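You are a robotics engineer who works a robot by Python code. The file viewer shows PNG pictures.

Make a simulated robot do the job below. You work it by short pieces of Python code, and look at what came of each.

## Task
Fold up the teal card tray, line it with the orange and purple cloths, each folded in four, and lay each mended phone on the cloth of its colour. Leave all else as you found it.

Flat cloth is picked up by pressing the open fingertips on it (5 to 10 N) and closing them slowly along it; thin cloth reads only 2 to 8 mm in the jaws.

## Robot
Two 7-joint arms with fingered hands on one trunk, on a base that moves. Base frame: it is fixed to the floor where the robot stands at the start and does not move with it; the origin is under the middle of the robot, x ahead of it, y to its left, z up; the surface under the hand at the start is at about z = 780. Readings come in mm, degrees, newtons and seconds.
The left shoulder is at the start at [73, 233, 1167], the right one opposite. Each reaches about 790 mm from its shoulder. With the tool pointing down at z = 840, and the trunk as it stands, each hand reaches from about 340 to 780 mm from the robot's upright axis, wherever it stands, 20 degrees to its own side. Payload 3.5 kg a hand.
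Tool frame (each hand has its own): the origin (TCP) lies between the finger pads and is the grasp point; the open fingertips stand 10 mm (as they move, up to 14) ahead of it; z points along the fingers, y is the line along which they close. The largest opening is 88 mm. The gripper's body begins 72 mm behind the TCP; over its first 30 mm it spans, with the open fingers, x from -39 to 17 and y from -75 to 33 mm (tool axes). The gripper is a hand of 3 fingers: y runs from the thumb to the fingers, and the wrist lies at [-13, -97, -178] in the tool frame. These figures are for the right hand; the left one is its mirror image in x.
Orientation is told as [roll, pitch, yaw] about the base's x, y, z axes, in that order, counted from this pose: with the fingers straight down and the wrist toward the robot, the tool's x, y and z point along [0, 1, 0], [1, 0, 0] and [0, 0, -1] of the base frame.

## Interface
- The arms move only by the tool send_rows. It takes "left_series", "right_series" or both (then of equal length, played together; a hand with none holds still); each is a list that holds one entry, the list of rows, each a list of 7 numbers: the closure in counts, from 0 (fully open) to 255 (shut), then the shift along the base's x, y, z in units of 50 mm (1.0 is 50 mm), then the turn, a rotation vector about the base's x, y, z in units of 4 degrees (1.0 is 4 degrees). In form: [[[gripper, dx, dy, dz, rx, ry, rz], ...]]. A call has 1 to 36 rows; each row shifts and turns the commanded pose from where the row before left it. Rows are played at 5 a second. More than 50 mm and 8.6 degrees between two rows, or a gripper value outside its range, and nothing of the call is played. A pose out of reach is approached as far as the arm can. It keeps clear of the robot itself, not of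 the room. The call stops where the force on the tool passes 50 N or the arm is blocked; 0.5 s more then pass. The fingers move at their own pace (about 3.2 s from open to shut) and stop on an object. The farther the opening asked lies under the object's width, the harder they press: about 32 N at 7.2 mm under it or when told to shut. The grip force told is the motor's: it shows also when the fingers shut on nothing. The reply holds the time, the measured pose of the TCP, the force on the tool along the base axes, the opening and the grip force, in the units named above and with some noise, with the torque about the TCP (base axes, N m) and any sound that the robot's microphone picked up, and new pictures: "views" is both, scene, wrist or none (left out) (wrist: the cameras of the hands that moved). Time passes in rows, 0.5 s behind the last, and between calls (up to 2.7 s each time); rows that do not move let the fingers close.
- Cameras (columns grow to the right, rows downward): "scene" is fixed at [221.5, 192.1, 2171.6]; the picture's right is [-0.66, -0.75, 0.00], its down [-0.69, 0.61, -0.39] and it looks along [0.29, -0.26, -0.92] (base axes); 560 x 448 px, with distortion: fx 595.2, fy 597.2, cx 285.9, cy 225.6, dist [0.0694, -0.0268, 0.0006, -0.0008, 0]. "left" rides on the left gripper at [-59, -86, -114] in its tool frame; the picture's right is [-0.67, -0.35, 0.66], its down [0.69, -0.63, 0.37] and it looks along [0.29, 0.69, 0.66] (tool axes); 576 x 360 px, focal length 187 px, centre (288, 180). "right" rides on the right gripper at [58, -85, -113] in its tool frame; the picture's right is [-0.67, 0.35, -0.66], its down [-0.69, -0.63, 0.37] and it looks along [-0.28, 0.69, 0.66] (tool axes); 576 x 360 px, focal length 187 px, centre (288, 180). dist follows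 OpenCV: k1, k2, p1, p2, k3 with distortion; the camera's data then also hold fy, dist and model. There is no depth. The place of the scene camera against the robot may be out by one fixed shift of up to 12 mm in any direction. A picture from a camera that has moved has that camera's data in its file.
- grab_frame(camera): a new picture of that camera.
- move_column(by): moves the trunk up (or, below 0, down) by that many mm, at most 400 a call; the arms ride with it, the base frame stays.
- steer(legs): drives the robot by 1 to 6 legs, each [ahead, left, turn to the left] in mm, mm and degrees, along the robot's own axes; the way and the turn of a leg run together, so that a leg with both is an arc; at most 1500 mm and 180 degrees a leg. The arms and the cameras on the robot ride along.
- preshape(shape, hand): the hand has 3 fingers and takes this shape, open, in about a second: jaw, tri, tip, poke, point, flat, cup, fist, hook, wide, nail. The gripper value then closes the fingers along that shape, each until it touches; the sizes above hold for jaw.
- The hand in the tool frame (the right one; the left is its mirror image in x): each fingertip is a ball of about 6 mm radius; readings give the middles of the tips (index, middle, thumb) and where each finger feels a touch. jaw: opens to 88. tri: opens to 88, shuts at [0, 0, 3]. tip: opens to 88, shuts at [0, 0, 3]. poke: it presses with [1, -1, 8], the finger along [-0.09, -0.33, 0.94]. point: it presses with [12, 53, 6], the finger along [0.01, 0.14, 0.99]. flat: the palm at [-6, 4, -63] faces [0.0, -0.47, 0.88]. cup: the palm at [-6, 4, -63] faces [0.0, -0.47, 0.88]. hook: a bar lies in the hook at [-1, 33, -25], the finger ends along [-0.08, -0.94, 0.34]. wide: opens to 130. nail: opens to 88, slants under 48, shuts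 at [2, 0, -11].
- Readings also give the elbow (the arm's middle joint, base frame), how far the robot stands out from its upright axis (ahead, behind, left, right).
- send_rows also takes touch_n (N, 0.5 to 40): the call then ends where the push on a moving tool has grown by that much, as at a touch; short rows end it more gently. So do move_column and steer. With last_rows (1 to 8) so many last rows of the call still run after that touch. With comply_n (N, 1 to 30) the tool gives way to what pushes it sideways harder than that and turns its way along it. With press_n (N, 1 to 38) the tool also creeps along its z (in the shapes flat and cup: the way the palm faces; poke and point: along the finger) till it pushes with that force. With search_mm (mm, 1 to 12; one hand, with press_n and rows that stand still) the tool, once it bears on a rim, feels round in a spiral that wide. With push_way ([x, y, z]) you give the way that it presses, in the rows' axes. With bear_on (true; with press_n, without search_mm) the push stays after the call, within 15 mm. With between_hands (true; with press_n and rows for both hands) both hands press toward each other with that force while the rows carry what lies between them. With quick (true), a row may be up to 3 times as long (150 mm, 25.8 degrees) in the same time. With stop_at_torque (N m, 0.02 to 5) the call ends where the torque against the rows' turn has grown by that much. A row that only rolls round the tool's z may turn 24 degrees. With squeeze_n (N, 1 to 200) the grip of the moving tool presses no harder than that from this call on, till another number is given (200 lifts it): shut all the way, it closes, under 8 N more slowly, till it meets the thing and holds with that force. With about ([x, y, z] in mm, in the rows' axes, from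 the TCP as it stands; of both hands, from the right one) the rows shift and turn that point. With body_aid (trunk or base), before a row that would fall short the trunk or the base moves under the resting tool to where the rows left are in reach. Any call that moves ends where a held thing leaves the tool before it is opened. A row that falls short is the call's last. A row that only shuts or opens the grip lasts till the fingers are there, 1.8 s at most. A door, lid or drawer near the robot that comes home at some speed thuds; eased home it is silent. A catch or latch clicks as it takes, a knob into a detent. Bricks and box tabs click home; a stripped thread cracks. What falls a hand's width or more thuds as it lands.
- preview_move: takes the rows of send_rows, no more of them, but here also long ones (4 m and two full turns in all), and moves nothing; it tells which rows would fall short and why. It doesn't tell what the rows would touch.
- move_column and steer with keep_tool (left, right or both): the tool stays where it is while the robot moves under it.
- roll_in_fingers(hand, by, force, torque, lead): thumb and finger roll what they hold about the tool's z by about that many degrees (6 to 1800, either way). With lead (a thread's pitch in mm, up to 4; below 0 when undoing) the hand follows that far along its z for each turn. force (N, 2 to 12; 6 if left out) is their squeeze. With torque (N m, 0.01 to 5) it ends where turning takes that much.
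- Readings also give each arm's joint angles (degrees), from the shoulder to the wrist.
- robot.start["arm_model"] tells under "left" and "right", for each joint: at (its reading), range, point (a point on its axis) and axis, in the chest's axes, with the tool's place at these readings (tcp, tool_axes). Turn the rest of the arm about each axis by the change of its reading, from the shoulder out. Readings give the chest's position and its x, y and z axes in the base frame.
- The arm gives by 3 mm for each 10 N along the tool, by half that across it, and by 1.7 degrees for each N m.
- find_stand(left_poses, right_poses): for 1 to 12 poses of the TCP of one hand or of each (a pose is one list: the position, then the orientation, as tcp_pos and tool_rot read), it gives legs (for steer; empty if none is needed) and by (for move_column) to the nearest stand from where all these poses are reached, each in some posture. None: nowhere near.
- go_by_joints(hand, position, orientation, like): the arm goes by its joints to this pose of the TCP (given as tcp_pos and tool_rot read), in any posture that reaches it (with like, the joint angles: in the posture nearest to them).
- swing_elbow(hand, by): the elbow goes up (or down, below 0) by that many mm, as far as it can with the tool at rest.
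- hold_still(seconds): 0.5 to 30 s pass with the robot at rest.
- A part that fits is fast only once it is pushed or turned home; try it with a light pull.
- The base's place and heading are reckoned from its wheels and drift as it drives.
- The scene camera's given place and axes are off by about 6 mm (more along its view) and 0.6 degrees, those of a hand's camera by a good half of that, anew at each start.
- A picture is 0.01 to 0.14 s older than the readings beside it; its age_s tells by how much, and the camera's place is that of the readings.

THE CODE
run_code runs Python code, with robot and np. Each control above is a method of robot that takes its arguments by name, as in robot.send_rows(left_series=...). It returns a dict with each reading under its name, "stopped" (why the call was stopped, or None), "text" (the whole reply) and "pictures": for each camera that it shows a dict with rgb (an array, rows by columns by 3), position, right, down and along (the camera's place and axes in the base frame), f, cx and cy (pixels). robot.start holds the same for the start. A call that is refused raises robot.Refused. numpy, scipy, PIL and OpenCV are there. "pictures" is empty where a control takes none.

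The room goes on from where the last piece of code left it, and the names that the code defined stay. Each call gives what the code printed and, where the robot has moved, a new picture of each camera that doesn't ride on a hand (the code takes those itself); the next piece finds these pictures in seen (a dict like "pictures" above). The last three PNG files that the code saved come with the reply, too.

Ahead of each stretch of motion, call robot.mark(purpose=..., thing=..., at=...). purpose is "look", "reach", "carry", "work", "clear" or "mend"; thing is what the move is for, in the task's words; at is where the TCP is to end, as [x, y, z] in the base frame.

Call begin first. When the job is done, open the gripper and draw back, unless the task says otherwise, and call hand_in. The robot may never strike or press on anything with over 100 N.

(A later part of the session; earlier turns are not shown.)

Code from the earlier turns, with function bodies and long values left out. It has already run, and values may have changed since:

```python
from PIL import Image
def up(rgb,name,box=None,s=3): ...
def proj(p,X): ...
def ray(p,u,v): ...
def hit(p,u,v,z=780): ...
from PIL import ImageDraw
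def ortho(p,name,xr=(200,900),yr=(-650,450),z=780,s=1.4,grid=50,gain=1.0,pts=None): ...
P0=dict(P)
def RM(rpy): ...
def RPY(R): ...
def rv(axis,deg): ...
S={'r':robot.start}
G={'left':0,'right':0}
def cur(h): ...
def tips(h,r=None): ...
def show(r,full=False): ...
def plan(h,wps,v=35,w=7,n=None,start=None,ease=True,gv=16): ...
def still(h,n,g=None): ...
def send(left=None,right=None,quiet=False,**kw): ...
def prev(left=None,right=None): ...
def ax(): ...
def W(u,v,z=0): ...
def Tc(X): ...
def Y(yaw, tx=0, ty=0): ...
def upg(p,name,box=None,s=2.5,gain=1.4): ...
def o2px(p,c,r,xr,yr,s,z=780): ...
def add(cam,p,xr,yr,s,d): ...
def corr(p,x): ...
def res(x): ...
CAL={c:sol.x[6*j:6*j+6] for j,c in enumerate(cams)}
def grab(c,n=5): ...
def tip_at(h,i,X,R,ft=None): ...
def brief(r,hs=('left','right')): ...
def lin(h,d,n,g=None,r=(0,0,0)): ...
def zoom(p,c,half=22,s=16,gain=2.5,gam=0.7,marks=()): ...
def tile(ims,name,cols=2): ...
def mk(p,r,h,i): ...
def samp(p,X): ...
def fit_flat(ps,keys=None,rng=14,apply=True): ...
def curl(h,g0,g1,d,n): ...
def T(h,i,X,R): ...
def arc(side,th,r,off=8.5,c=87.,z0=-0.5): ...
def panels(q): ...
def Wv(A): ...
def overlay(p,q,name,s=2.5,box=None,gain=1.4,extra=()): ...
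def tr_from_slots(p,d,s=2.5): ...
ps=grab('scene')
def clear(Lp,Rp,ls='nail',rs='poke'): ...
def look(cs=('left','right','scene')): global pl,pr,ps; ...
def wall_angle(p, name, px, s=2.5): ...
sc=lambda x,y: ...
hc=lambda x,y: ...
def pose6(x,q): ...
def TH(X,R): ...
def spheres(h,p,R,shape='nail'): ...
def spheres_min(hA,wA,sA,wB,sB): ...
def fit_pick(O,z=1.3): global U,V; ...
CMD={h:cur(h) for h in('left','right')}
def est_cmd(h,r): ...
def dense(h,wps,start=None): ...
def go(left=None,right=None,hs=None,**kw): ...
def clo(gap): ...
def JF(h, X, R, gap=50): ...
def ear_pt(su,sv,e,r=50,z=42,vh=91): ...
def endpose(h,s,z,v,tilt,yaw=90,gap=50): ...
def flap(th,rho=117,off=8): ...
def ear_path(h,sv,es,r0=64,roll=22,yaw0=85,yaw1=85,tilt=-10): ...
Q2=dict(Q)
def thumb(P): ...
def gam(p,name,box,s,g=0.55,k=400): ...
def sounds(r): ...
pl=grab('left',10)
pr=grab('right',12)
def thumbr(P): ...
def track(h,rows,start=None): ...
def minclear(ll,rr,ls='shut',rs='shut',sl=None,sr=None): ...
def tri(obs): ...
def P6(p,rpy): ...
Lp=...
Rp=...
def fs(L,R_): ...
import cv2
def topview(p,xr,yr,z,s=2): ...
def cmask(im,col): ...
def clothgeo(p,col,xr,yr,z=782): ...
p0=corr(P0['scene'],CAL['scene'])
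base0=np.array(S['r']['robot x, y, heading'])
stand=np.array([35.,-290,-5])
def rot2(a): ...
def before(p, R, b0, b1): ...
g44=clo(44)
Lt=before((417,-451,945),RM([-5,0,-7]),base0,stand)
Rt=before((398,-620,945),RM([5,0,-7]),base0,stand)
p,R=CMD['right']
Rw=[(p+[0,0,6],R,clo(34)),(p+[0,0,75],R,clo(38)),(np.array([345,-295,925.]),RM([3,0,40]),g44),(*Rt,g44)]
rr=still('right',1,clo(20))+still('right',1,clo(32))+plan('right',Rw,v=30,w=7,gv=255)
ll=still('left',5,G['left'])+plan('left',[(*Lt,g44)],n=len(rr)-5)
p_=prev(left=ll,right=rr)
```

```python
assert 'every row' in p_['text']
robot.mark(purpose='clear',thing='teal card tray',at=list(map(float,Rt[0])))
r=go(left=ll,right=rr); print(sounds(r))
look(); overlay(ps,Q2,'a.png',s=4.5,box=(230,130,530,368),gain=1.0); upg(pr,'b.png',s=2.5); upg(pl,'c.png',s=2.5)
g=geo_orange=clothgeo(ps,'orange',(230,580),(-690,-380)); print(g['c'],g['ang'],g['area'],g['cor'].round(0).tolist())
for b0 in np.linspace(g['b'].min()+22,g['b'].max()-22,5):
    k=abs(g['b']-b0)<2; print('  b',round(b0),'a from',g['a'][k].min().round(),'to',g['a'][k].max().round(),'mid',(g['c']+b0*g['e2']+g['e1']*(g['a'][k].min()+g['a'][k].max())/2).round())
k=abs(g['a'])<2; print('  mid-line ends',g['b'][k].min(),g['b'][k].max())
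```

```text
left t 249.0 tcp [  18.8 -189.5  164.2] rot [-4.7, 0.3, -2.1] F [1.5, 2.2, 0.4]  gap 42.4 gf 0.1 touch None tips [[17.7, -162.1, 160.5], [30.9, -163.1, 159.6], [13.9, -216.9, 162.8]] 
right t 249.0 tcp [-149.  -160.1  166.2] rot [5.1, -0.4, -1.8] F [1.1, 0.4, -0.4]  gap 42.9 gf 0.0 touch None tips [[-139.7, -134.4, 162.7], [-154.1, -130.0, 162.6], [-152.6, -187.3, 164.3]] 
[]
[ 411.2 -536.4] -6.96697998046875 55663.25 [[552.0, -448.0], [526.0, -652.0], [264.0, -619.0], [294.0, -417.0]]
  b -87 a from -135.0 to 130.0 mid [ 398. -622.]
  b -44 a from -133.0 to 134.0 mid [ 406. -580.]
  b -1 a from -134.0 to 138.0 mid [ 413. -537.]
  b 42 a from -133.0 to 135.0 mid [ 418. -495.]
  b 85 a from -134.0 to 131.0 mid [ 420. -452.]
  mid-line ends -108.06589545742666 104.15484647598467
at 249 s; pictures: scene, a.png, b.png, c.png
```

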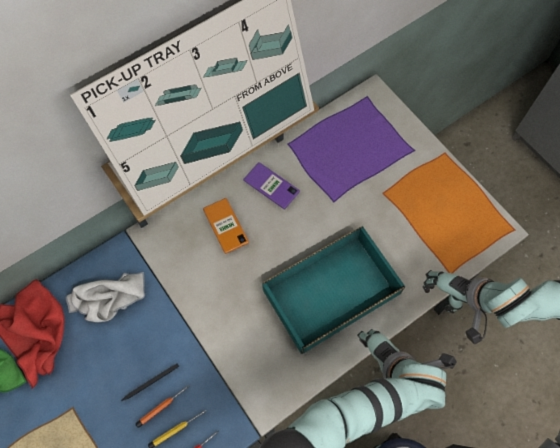

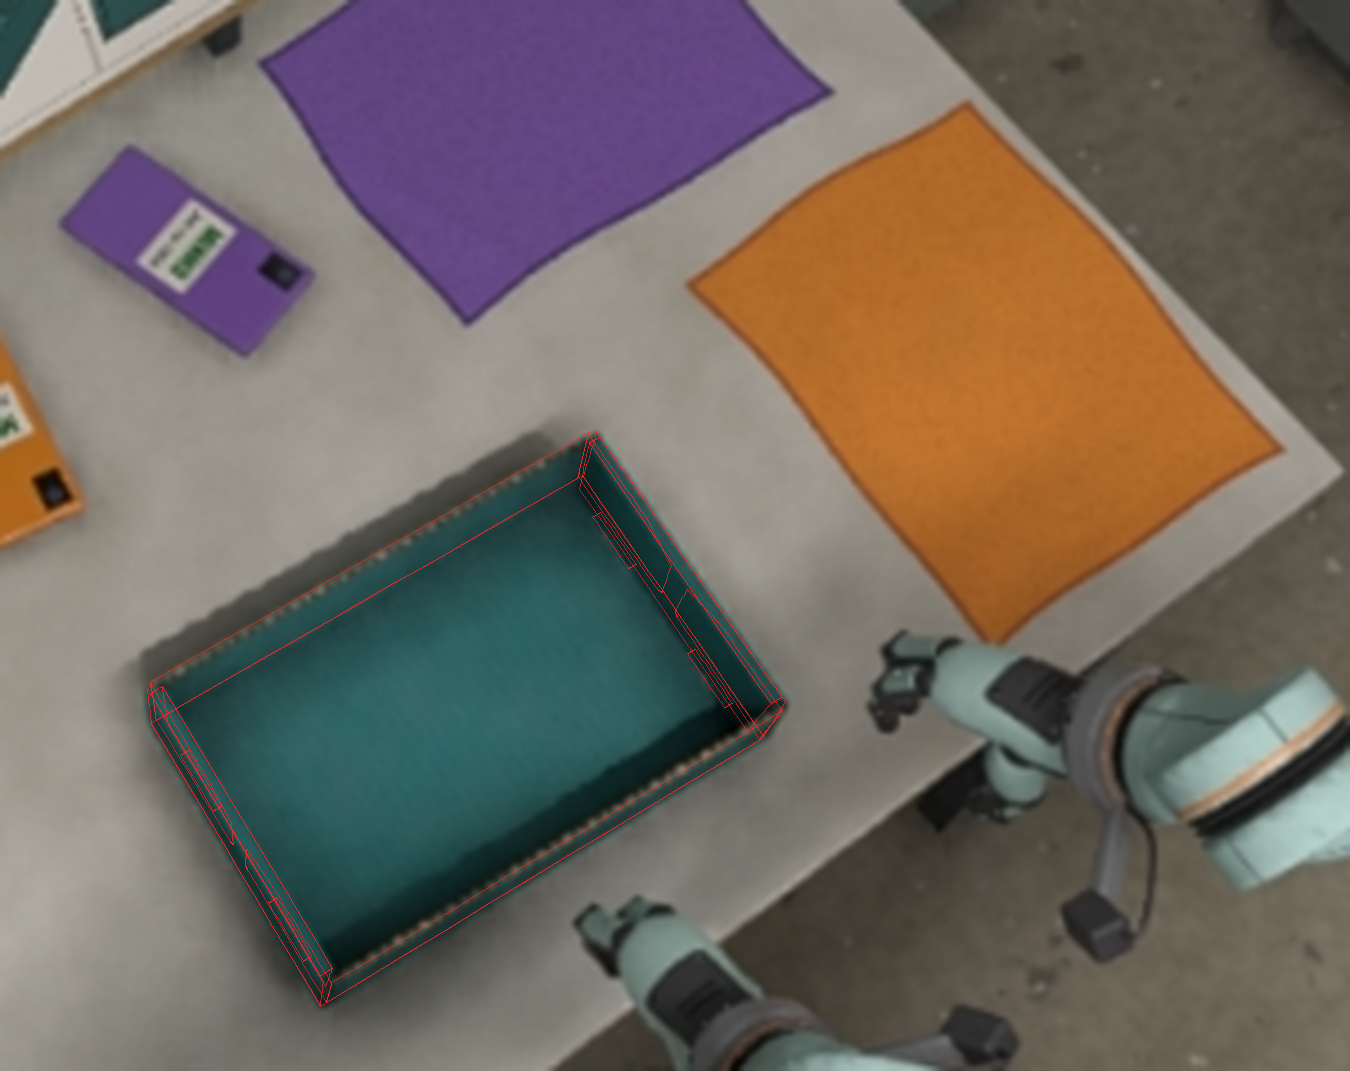

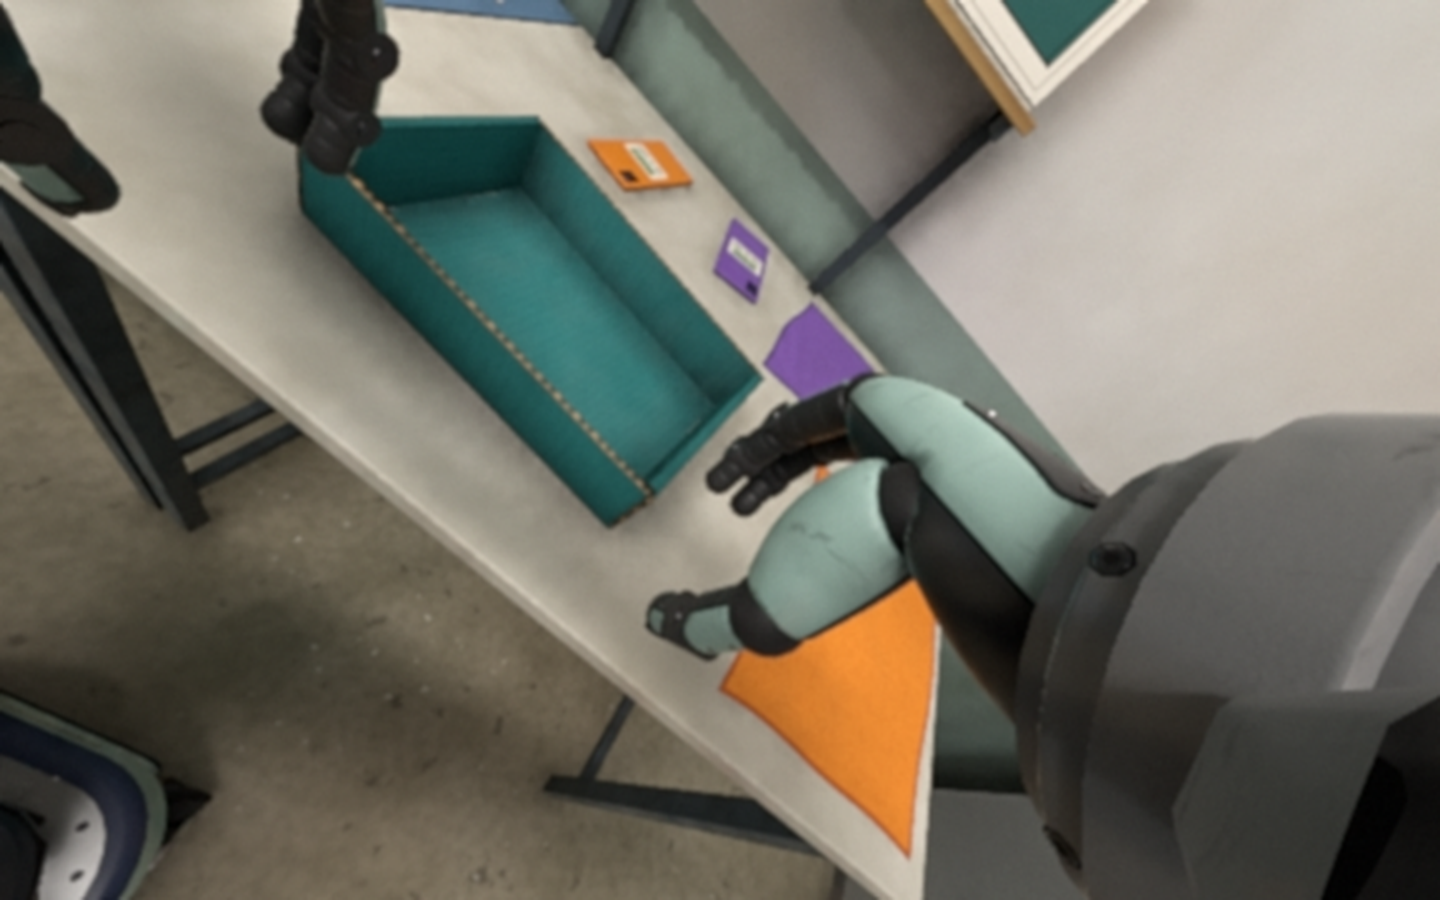

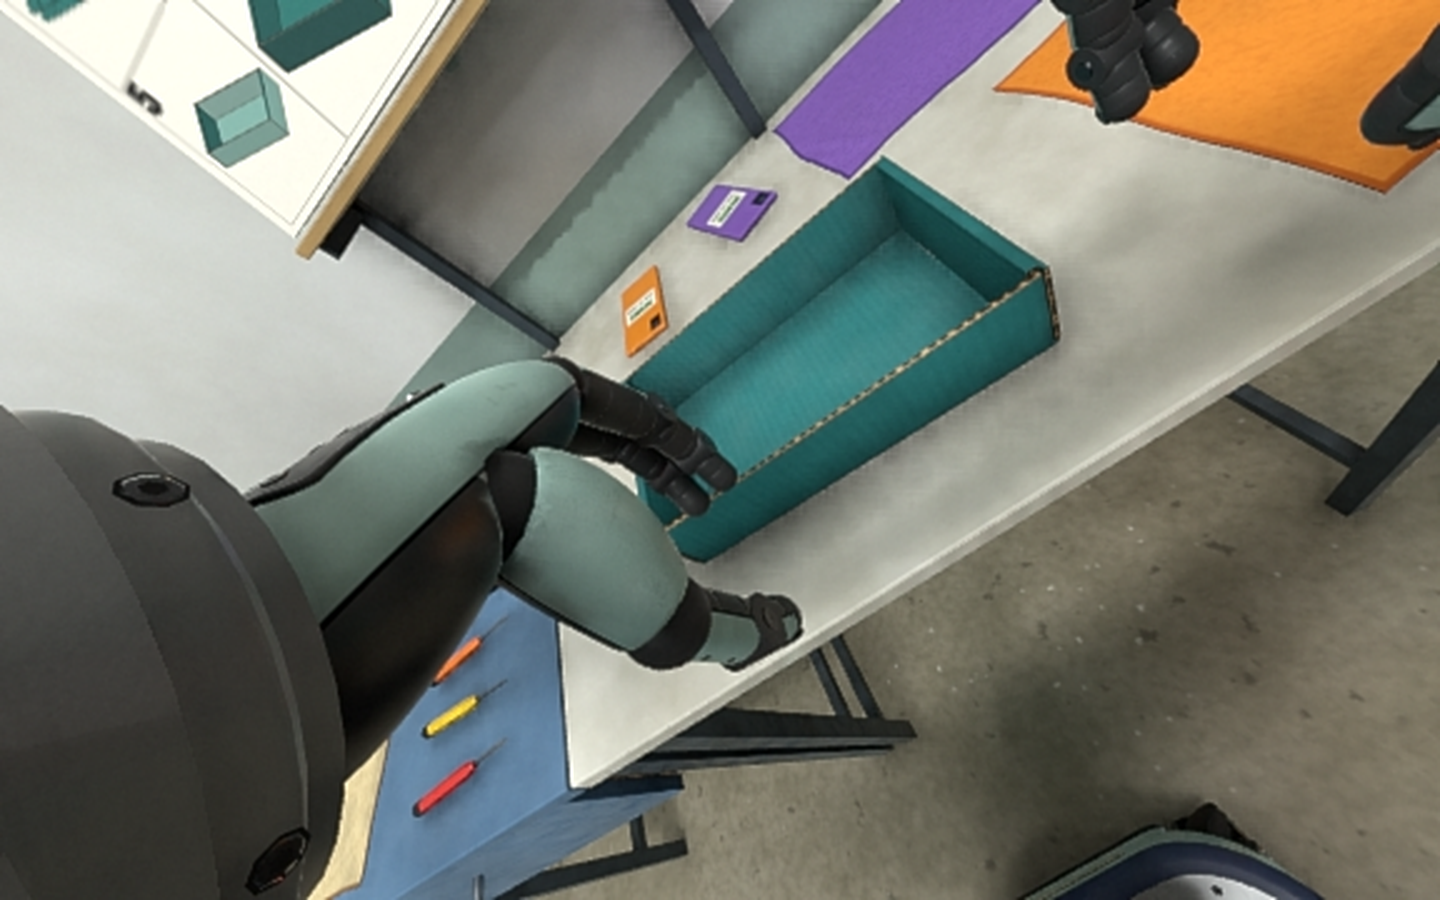

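```python
print(S['r']['text'])
def leg_to(b0,b1):
    t=np.radians(b1[2]-b0[2]); d=rot2(-b0[2])[:2,:2]@(np.array(b1[:2])-b0[:2])
    M=np.array([[np.sin(t),-(1-np.cos(t))],[1-np.cos(t),np.sin(t)]])/t if abs(t)>1e-6 else np.eye(2)
    return [*map(float,np.linalg.solve(M,d)),float(np.degrees(t))]
print(leg_to(np.array(S['r']['robot x, y, heading']),stand))
for h in('left','right'): print(h,before(S['r'][h+'_elbow'],np.eye(3),stand,base0)[0])
```

```text
t: 249.0
left_tcp_pos: [264.2, -114.7, 945.2]
left_tool_rot: [-4.7, 0.3, -2.1]
left_force: [1.5, 2.2, 0.4]
left_wrist_torque: [-0.3, 0.22, -0.02]
left_finger_gap: 42.4
left_grasp_force: 0.1
left_shape: jaw
left_fingertips: [[-4.8, 27.0, 4.0], [8.4, 28.0, 3.8], [-0.6, -27.8, 1.6]]
left_joint angles: [116.7, 15.7, -95.5, 106.3, 89.8, -89.4, 149.5]
left_elbow: [226.0, 170.0, 1248.0]
right_tcp_pos: [262.1, -285.0, 947.2]
right_tool_rot: [5.1, -0.4, -1.8]
right_force: [1.1, 0.4, -0.4]
right_wrist_torque: [0.05, 0.26, -0.07]
right_finger_gap: 42.9
right_grasp_force: 0.0
right_shape: jaw
right_fingertips: [[4.9, 26.8, 4.1], [-10.0, 28.9, 2.9], [0.5, -27.5, 1.8]]
right_joint angles: [10.7, 82.1, -4.2, 141.1, 78.3, -84.2, 85.8]
right_elbow: [-29.0, -523.1, 1103.0]
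left joints allow a turn about the tool's z of: [70.0, -30.0]
right joints allow a turn about the tool's z of: [50.0, -130.0]
trunk travel left (down, up): [-228.0, 227.0]
robot x, y, heading: [-128.2, 12.0, -0.1]
stands out: [450.0, 260.0, 300.0, 610.0]
chest position: [-115.5, 11.4, 1150.1]
chest axes: [[0.9902, -0.0025, -0.1398], [0.0028, 1.0, 0.0019], [0.1398, -0.0023, 0.9902]]
[176.52853042543092, -294.52973583692307, -4.9]
left [ 401.4 -162.8 1248. ]
right [  88.1 -831.6 1103. ]
at 249 s; pictures: none, as the robot has not moved
```

```python
def upd(r):
    S['r']=r
    for h in('left','right'): CMD[h]=cur(h)
    print(r['stopped'],r['robot x, y, heading'],r['chest position'],sounds(r))
    for h in('left','right'): print(h,r[h+'_tcp_pos'],r[h+'_tool_rot'],r[h+'_elbow'],r[h+'_force'],r[h+'_finger_gap'])
robot.mark(purpose='reach',thing='orange cloth',at=[398,-620,945])
r=robot.steer(legs=[leg_to(np.array(S['r']['robot x, y, heading']),stand)]); upd(r)
if not r['stopped']:
    robot.mark(purpose='reach',thing='orange cloth',at=[398,-620,840])
    r=robot.move_column(by=-105); upd(r); print(r['text'])
look(); upg(pr,'b.png',s=2.5,gain=1.2); upg(pl,'c.png',s=2.5,gain=1.2)
```

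```text
None [32.2, -288.6, -4.8] [45.2, -291.9, 1150.0] []
left [413.2, -448.5, 944.4] [-4.7, 0.3, -6.8] [398.0, -160.0, 1248.0] [0.7, 1.5, 0.8] 42.4
right [397.2, -618.7, 946.1] [5.2, -0.2, -6.5] [86.0, -830.0, 1102.0] [0.6, 0.5, 0.2] 42.9
None [32.3, -288.6, -4.8] [89.6, -293.9, 1035.4] []
left [412.2, -446.7, 841.9] [-4.7, 0.2, -6.9] [417.0, -186.0, 1175.0] [3.4, 1.0, 1.0] 42.4
right [398.8, -617.1, 832.1] [5.3, 1.2, -6.5] [110.0, -823.0, 1116.0] [0.8, 0.8, 1.6] 43.0
t: 253.6
left_tcp_pos: [412.2, -446.7, 841.9]
left_tool_rot: [-4.7, 0.2, -6.9]
left_force: [3.4, 1.0, 1.0]
left_wrist_torque: [-0.12, 0.5, -0.12]
left_finger_gap: 42.4
left_grasp_force: 0.0
left_shape: jaw
left_fingertips: [[-4.8, 27.0, 4.0], [8.4, 28.0, 3.8], [-0.6, -27.8, 1.6]]
left_joint angles: [135.5, 15.9, -99.0, 113.2, 95.3, -86.5, 157.7]
left_elbow: [417.0, -186.0, 1175.0]
right_tcp_pos: [398.8, -617.1, 832.1]
right_tool_rot: [5.3, 1.2, -6.5]
right_force: [0.8, 0.8, 1.6]
right_wrist_torque: [-0.08, 0.09, -0.1]
right_finger_gap: 43.0
right_grasp_force: 0.1
right_shape: jaw
right_fingertips: [[4.9, 26.8, 4.1], [-10.0, 28.9, 2.9], [0.5, -27.5, 1.8]]
right_joint angles: [-61.4, 105.3, 64.2, 144.4, 67.3, -58.5, 94.3]
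right_elbow: [110.0, -823.0, 1116.0]
trunk travel left (down, up): [-122.0, 333.0]
robot x, y, heading: [32.3, -288.6, -4.8]
stands out: [460.0, 260.0, 300.0, 600.0]
chest position: [89.6, -293.9, 1035.4]
chest axes: [[0.954, -0.0806, -0.2887], [0.0847, 0.9964, 0.0015], [0.2876, -0.0259, 0.9574]]
at 254 s; pictures: scene, b.png, c.png
```

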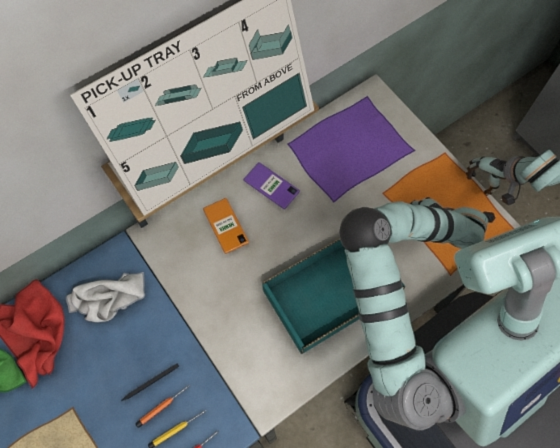

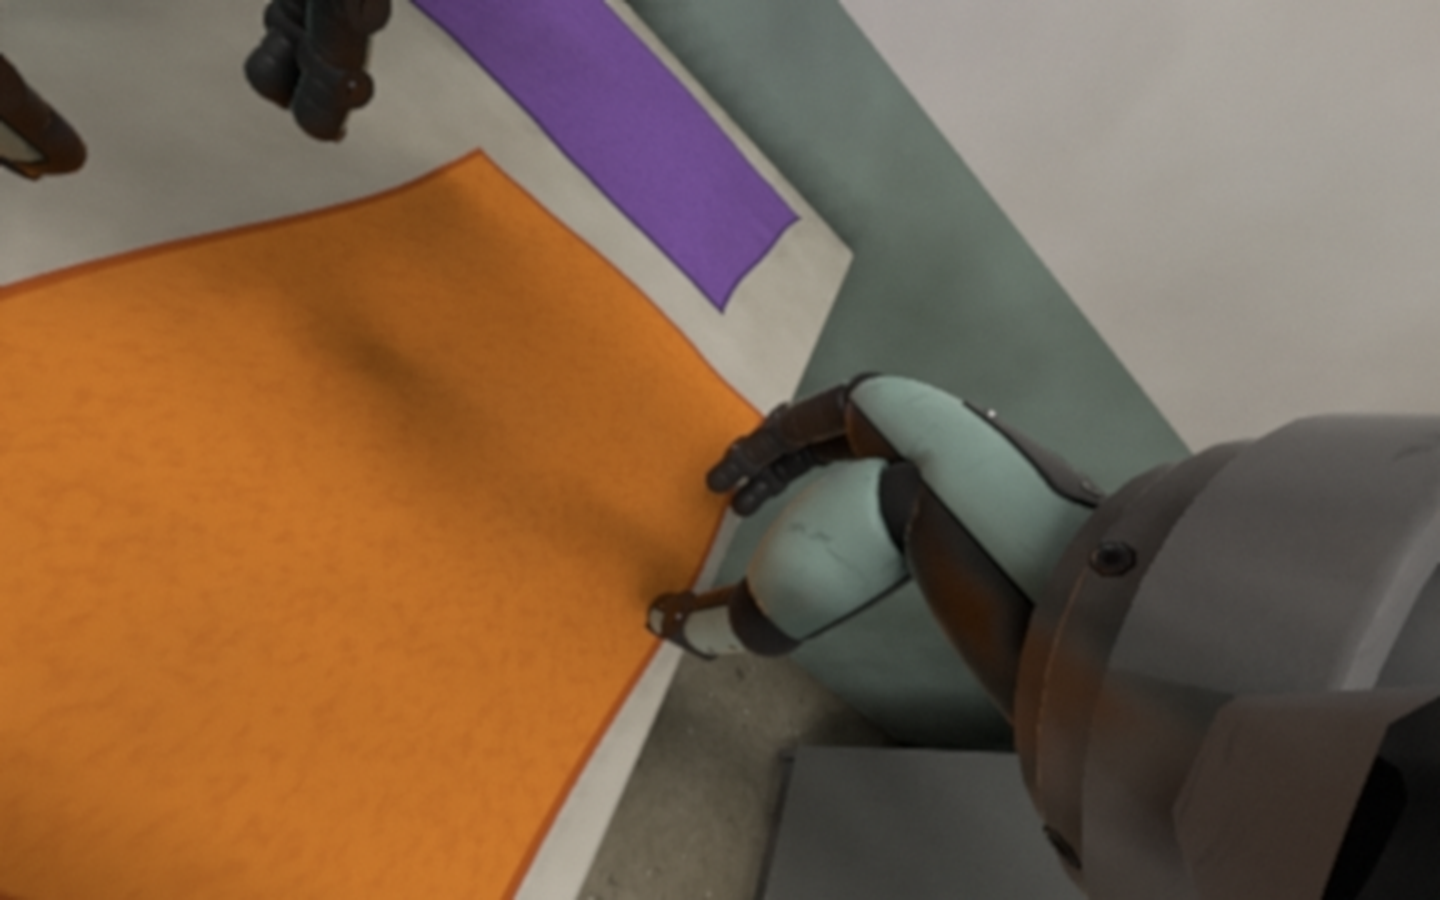

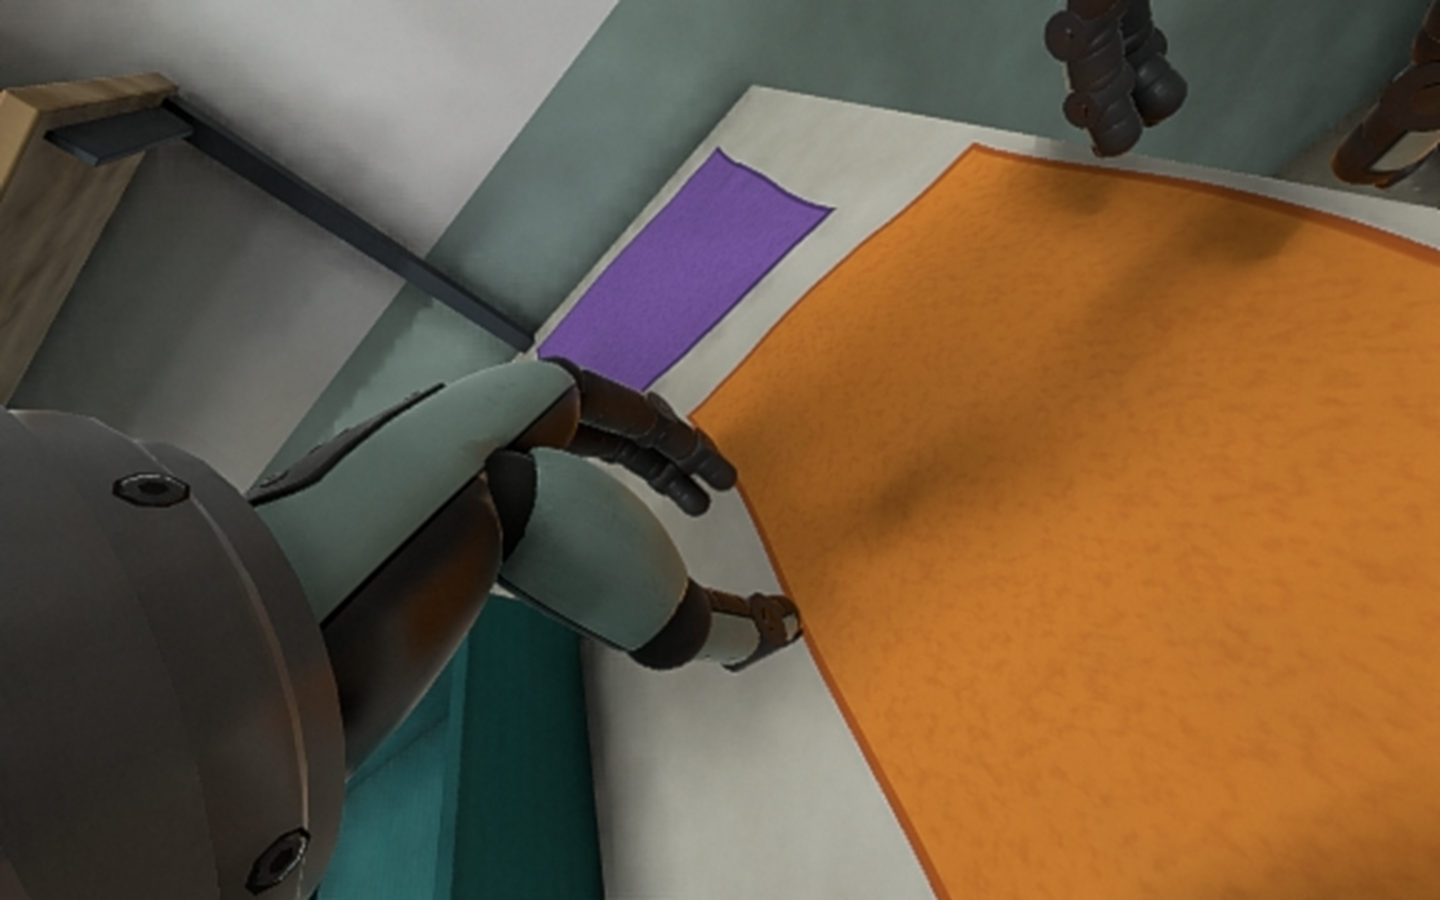

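```python
def outline(g):
    P=g['P']; x0,y0=P.min(0); m=np.zeros((int((P[:,0].max()-x0)*2)+3,int((P[:,1].max()-y0)*2)+3),np.uint8); m[np.round((P[:,0]-x0)*2).astype(int)+1,np.round((P[:,1]-y0)*2).astype(int)+1]=1
    c=max(cv2.findContours(m,cv2.RETR_EXTERNAL,cv2.CHAIN_APPROX_NONE)[0],key=len)[:,0]
    return np.c_[(c[:,1]-1)/2+x0,(c[:,0]-1)/2+y0]
def tv(ps_,xr,yr,z,name,s=2,pts=(),gain=1.3,grid=50):
    ims=[]
    for p in ps_:
        im,XX,YY=topview(p,xr,yr,z,s); im=Image.fromarray(np.clip(im*gain,0,255).astype(np.uint8)); d=ImageDraw.Draw(im,'RGBA')
        for x in np.arange(np.ceil(xr[0]/grid)*grid,xr[1],grid): d.line([(0,(xr[1]-x)*s),(im.width,(xr[1]-x)*s)],fill=(255,255,255,50)); d.text((2,(xr[1]-x)*s),str(int(x)),fill=(255,255,0,255))
        for y in np.arange(np.ceil(yr[0]/grid)*grid,yr[1],grid): d.line([((yr[1]-y)*s,0),((yr[1]-y)*s,im.height)],fill=(255,255,255,50)); d.text(((yr[1]-y)*s,2),str(int(y)),fill=(255,255,0,255))
        for q in pts: 
            u_,v_=(yr[1]-q[1])*s,(xr[1]-q[0])*s; d.ellipse([u_-1,v_-1,u_+1,v_+1],fill=(0,255,255,255))
        ims.append(np.array(im))
    Image.fromarray(np.concatenate(ims,1)).save(name)
ol=outline(geo_orange)[::14]; op=outline(geo_purple)[::14]
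tv([pl,pr],(240,660),(-690,-380),780.5,'a.png',2.4,np.r_[ol,op])
```

```text
at 254 s; pictures: a.png
```

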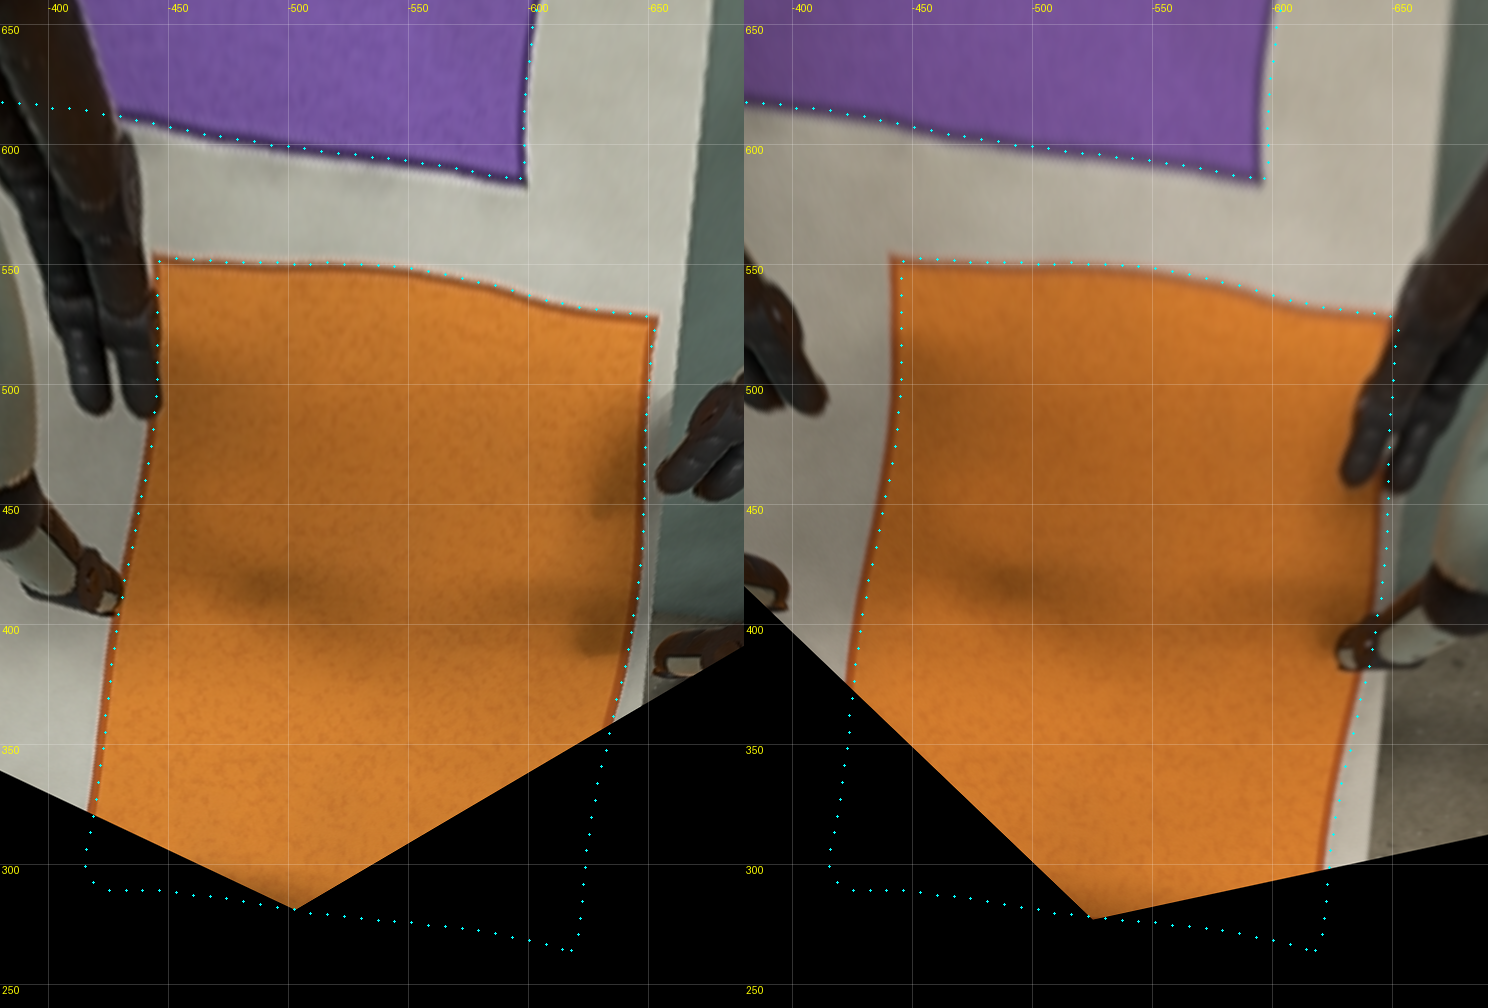

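```python
def pair(c,ang,half,z,g,tilt=0,lean=5):
    # two hands side by side, closing along the direction ang; returns left and right poses
    e=np.array([-np.sin(np.radians(ang)),np.cos(np.radians(ang)),0]); c=np.array([c[0],c[1],z],float)
    Rb=RM([0,0,ang])@rv([1,0,0],tilt)
    return (c+half*e,Rb@rv([0,1,0],-lean),g),(c-half*e,Rb@rv([0,1,0],lean),g)
def plan2(ps_,start=(None,None),**kw):
    a=plan('left',[p[0] for p in ps_],start=start[0],**kw); b=plan('right',[p[1] for p in ps_],start=start[1],**kw)
    n=max(len(a),len(b)); kw=dict(kw,n=n)
    return plan('left',[p[0] for p in ps_],start=start[0],**kw),plan('right',[p[1] for p in ps_],start=start[1],**kw)
def st(P): return (P[0][:2],P[1][:2])
A=pair((409.5,-537),-7,84.6,793,g44); print(A[0][0],RPY(A[0][1]),A[1][0],RPY(A[1][1]),clear(*A,'open','open'))
l0,r0=plan2([A],v=14)
B=[pair((411,-534),-7,84.6,850,255),pair((412,-512),-8,84.6,915,255)]
l1,r1=plan2(B,start=st(A),v=16)
C=[pair((440,-515),-8,84.6,872,255,5),pair((490,-522),-8,84.6,825,255,14),pair((535,-528),-8,84.6,797,255,22)]
l2,r2=plan2(C,start=st(B[-1]),v=16)
print(len(l0),len(l1),len(l2)); prev(left=l0+l1+l2,right=r0+r1+r2);
```

```text
[ 419.8 -453.   793. ] [-5.  0. -7.] [ 399.2 -621.   793. ] [ 5.  0. -7.] (np.float64(17.5), (6, 6))
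6 15 18
Traceback (most recent call last):
  File "code116", line 17, in <module>
    print(len(l0),len(l1),len(l2)); prev(left=l0+l1+l2,right=r0+r1+r2);
                                    ~~~~^^^^^^^^^^^^^^^^^^^^^^^^^^^^^^
  File "code5", line 61, in prev
    r=robot.preview_move(**a); print(r['text']); return r
Refused: the rows must be a list of 1 to 36 entries
at 254 s; pictures: none, as the robot has not moved
```

```python
l_,r_=plan2([A]+B+C,v=25,gv=255); print(len(l_)); prev(left=l_,right=r_);
```

```text
16
right hand would fall short: row 5, 6, 7 (row 5: joint 1, 4 at its end (1 is at the shoulder); short by 10.0 mm and 0.0 degrees; another posture of the arm reaches the last pose; with body_aid the robot looks for a place from which the rows are in reach)
left fingertips at the last pose, as now bent (base frame): [[570.0, -453.0, 782.0], [572.0, -439.0, 780.0], [521.0, -441.0, 804.0]]
right fingertips at the last pose, as now bent (base frame): [[548.0, -610.0, 783.0], [547.0, -625.0, 781.0], [497.0, -608.0, 804.0]]
at 254 s; pictures: scene
```

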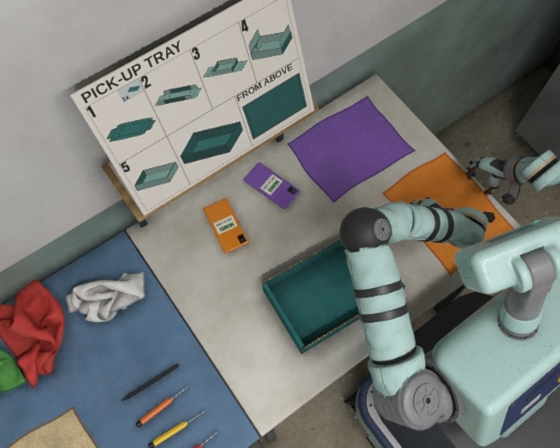

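```python
for x1,y1,tl,ln in[(412,-537,0,5),(425,-537,0,5),(425,-530,8,8),(430,-525,8,8),(420,-535,10,10)]:
    B=[pair(((409+x1)/2,-536),-7,84.6,850,255,tl/2,(5+ln)/2),pair((x1,y1),-8,84.6,915,255,tl,ln)]
    C=[pair((x1+28,y1-3),-8,84.6,872,255,tl+3,ln),pair((x1+78,y1-10),-8,84.6,825,255,16,ln),pair((x1+122,y1-16),-8,84.6,797,255,22,5)]
    l_,r_=plan2([A]+B+C,v=20,gv=255); print(x1,y1,tl,ln, robot.preview_move(left_series=[l_],right_series=[r_])['text'].split('\n')[0][:150])
```

```text
412 -537 0 5 right hand would fall short: row 6, 8 (row 6: joint 1, 4 at its end (1 is at the shoulder); short by 10.0 mm and 0.0 degrees; another posture of the a
425 -537 0 5 every row is in reach
425 -530 8 8 every row is in reach
430 -525 8 8 every row is in reach
420 -535 10 10 every row is in reach
at 254 s; pictures: scene
```

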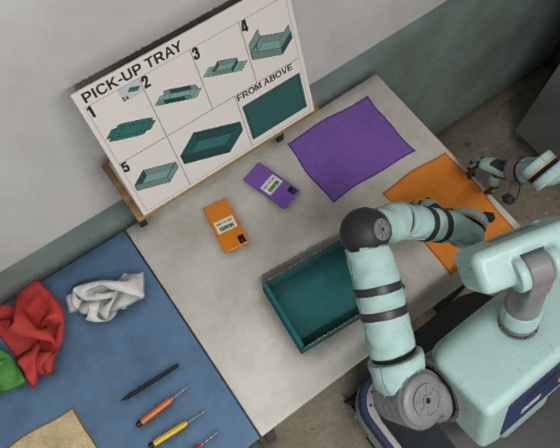

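```python
A=pair((409.5,-537),-7,84.6,793,g44,-2.7)
l0,r0=plan2([A],v=14)
robot.mark(purpose='reach',thing='orange cloth',at=list(map(float,A[1][0])))
r=go(left=l0,right=r0)
def closing(g0,n,hold=2,pre=3): return [[float(g0),0,0,0,0,0,0]]*pre+[[float(round(g0+(255-g0)*(i+1)/n)),0,0,0,0,0,0] for i in range(n)]+[[255.,0,0,0,0,0,0]]*hold
rows=closing(G['left'],12,2,4)
robot.mark(purpose='work',thing='orange cloth: pinch its mid-line',at=[399,-621,789])
r=go(left=rows,right=rows,press_n=7,squeeze_n=20)
print(r['left_tcp_pos'],r['right_tcp_pos'])
look(); upg(pr,'b.png',s=2.5,gain=1.4); upg(pl,'c.png',s=2.5,gain=1.4)
```

```text
left t 255.2 tcp [-285.5   26.2   10.2] rot [-5.0, -2.7, -6.8] F [-0.4, 1.2, 0.5]  gap 42.4 gf 0.0 touch None tips [[-288.7, 53.7, 7.9], [-275.5, 53.8, 7.0], [-288.1, -1.4, 7.4]] 
right t 255.2 tcp [-453.9   37.1   10.6] rot [5.0, -2.6, -6.8] F [0.6, -1.4, 2.1]  gap 43.0 gf 0.2 touch None tips [[-446.8, 63.6, 8.2], [-461.6, 66.7, 8.2], [-455.0, 9.7, 7.6]] 
left t 266.5 tcp [-286.2   26.7    7.6] rot [-5.0, -2.8, -6.8] F [1.9, -1.8, 5.9] [1.6, 0.74, 6.58] gap 3.1 gf 19.7 touch None tips [[-294.2, 32.6, 5.5], [-276.9, 31.3, 5.7], [-287.3, 24.5, 8.3]] 
right t 266.5 tcp [-452.7   37.2    7.8] rot [5.0, -2.8, -6.8] F [0.6, 2.2, 8.2] [0.8, -0.06, 6.7] gap 3.3 gf 20.0 touch None tips [[-443.4, 39.8, 5.9], [-460.9, 43.4, 6.0], [-453.0, 36.7, 8.3]] 
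[420.2, -454.4, 788.6] [399.7, -620.0, 788.8]
at 267 s; pictures: scene, b.png, c.png
```

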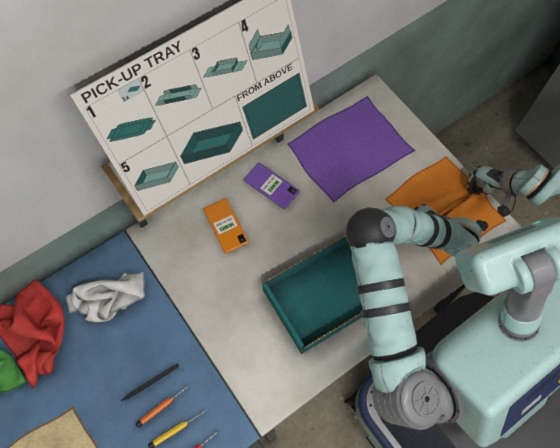

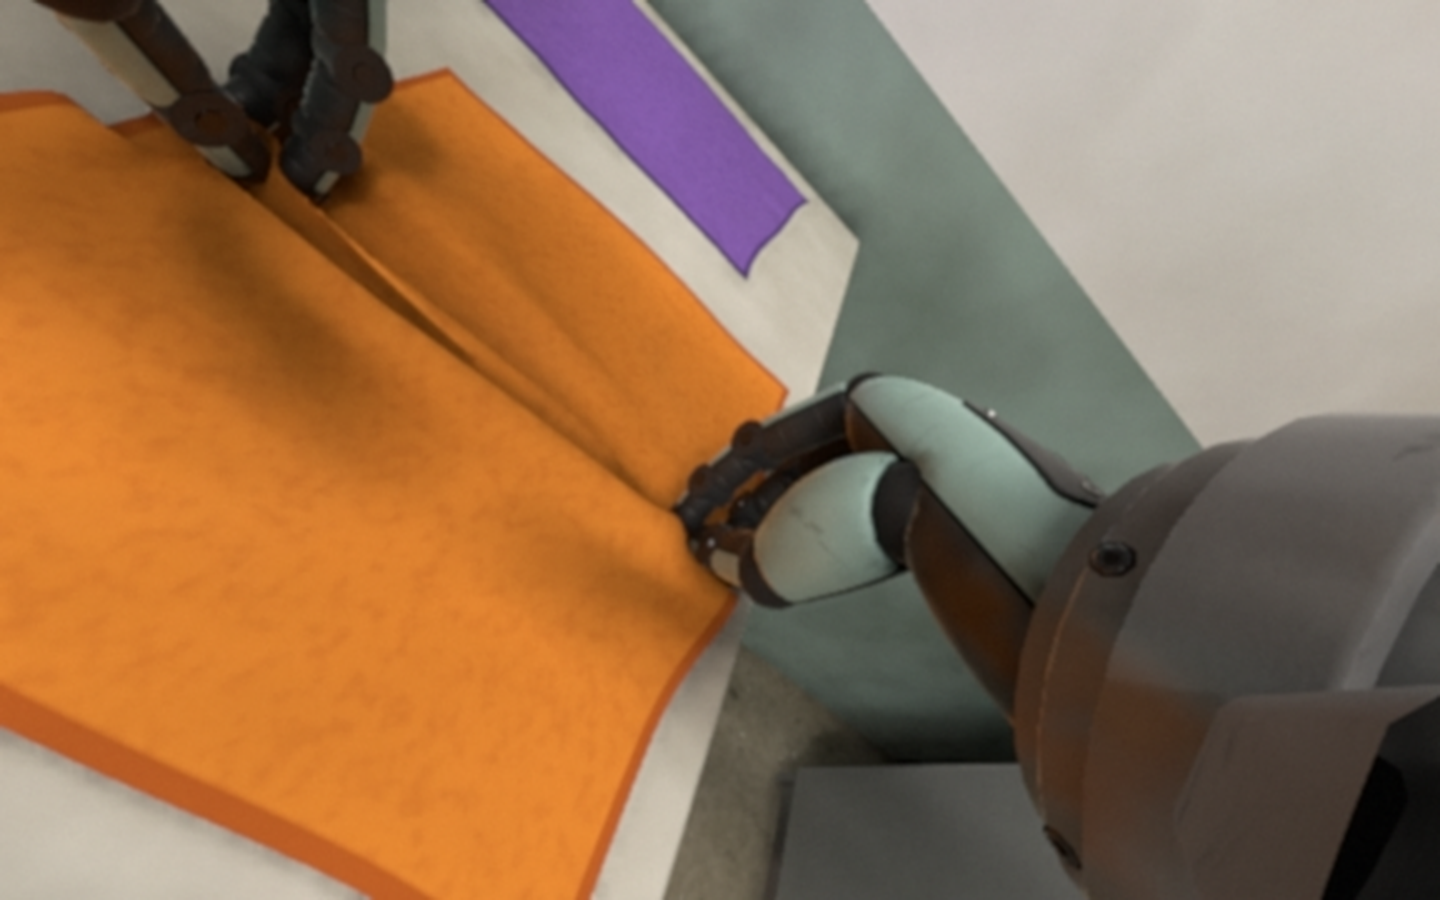

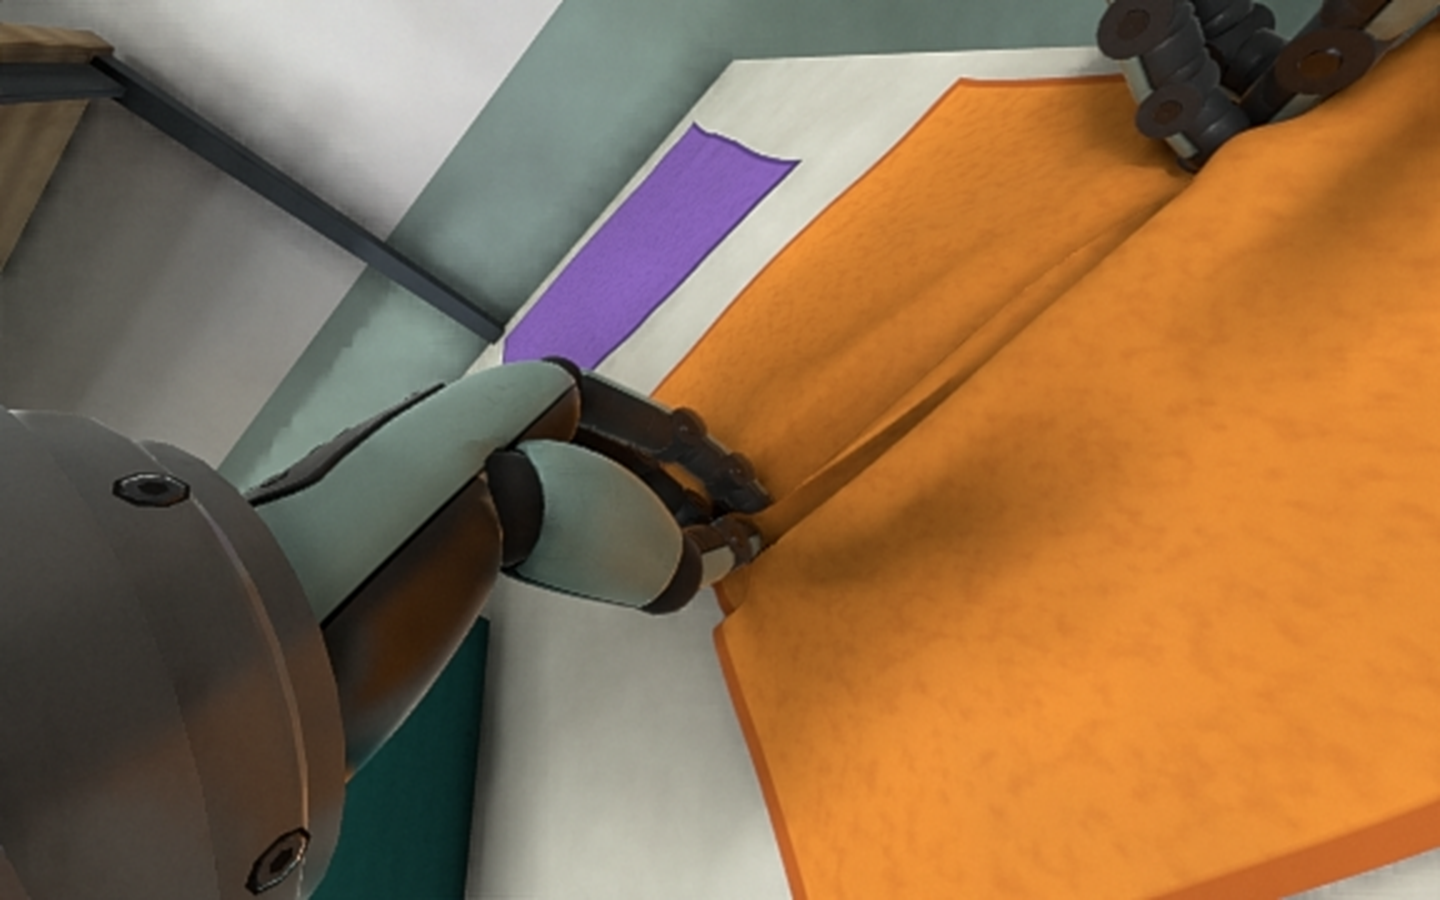

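```python
B=[pair((411,-536.5),-7,84.6,815,255,0,5.5),pair((417,-533),-7.5,84.6,860,255,4,6.5),pair((425,-528),-8,84.6,918,255,8,8)]
l1,r1=plan2(B,v=14); print(len(l1)); p_=prev(left=l1,right=r1); assert 'every row' in p_['text']
robot.mark(purpose='work',thing='orange cloth: first fold',at=list(map(float,B[-1][1][0])))
r=go(left=l1,right=r1); print(r['left_tcp_pos'],r['right_tcp_pos'])
look(); upg(pr,'b.png',s=2.5,gain=1.4); upg(pl,'c.png',s=2.5,gain=1.4)
```

```text
12
every row is in reach
left fingertips at the last pose, as now bent (base frame): [[440.0, -457.0, 916.0], [443.0, -436.0, 913.0], [434.0, -447.0, 916.0]]
right fingertips at the last pose, as now bent (base frame): [[417.0, -603.0, 918.0], [417.0, -622.0, 915.0], [412.0, -612.0, 919.0]]
left t 269.6 tcp [-273.2   41.6  135.6] rot [-8.0, 8.3, -8.2] F [0.7, -0.4, -0.3]  gap 1.3 gf 19.5 touch None tips [[-285.1, 47.1, 135.0], [-263.8, 46.1, 132.0], [-276.3, 40.0, 135.8]] 
right t 269.6 tcp [-442.6   49.5  137.5] rot [7.9, 7.9, -8.3] F [0.3, 3.1, -0.2]  gap 0.0 gf 19.9 touch None tips [[-432.0, 51.8, 135.5], [-451.1, 55.5, 132.8], [-440.8, 48.8, 136.9]] 
[437.3, -444.4, 916.6] [413.7, -612.3, 918.5]
at 270 s; pictures: scene, b.png, c.png
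```

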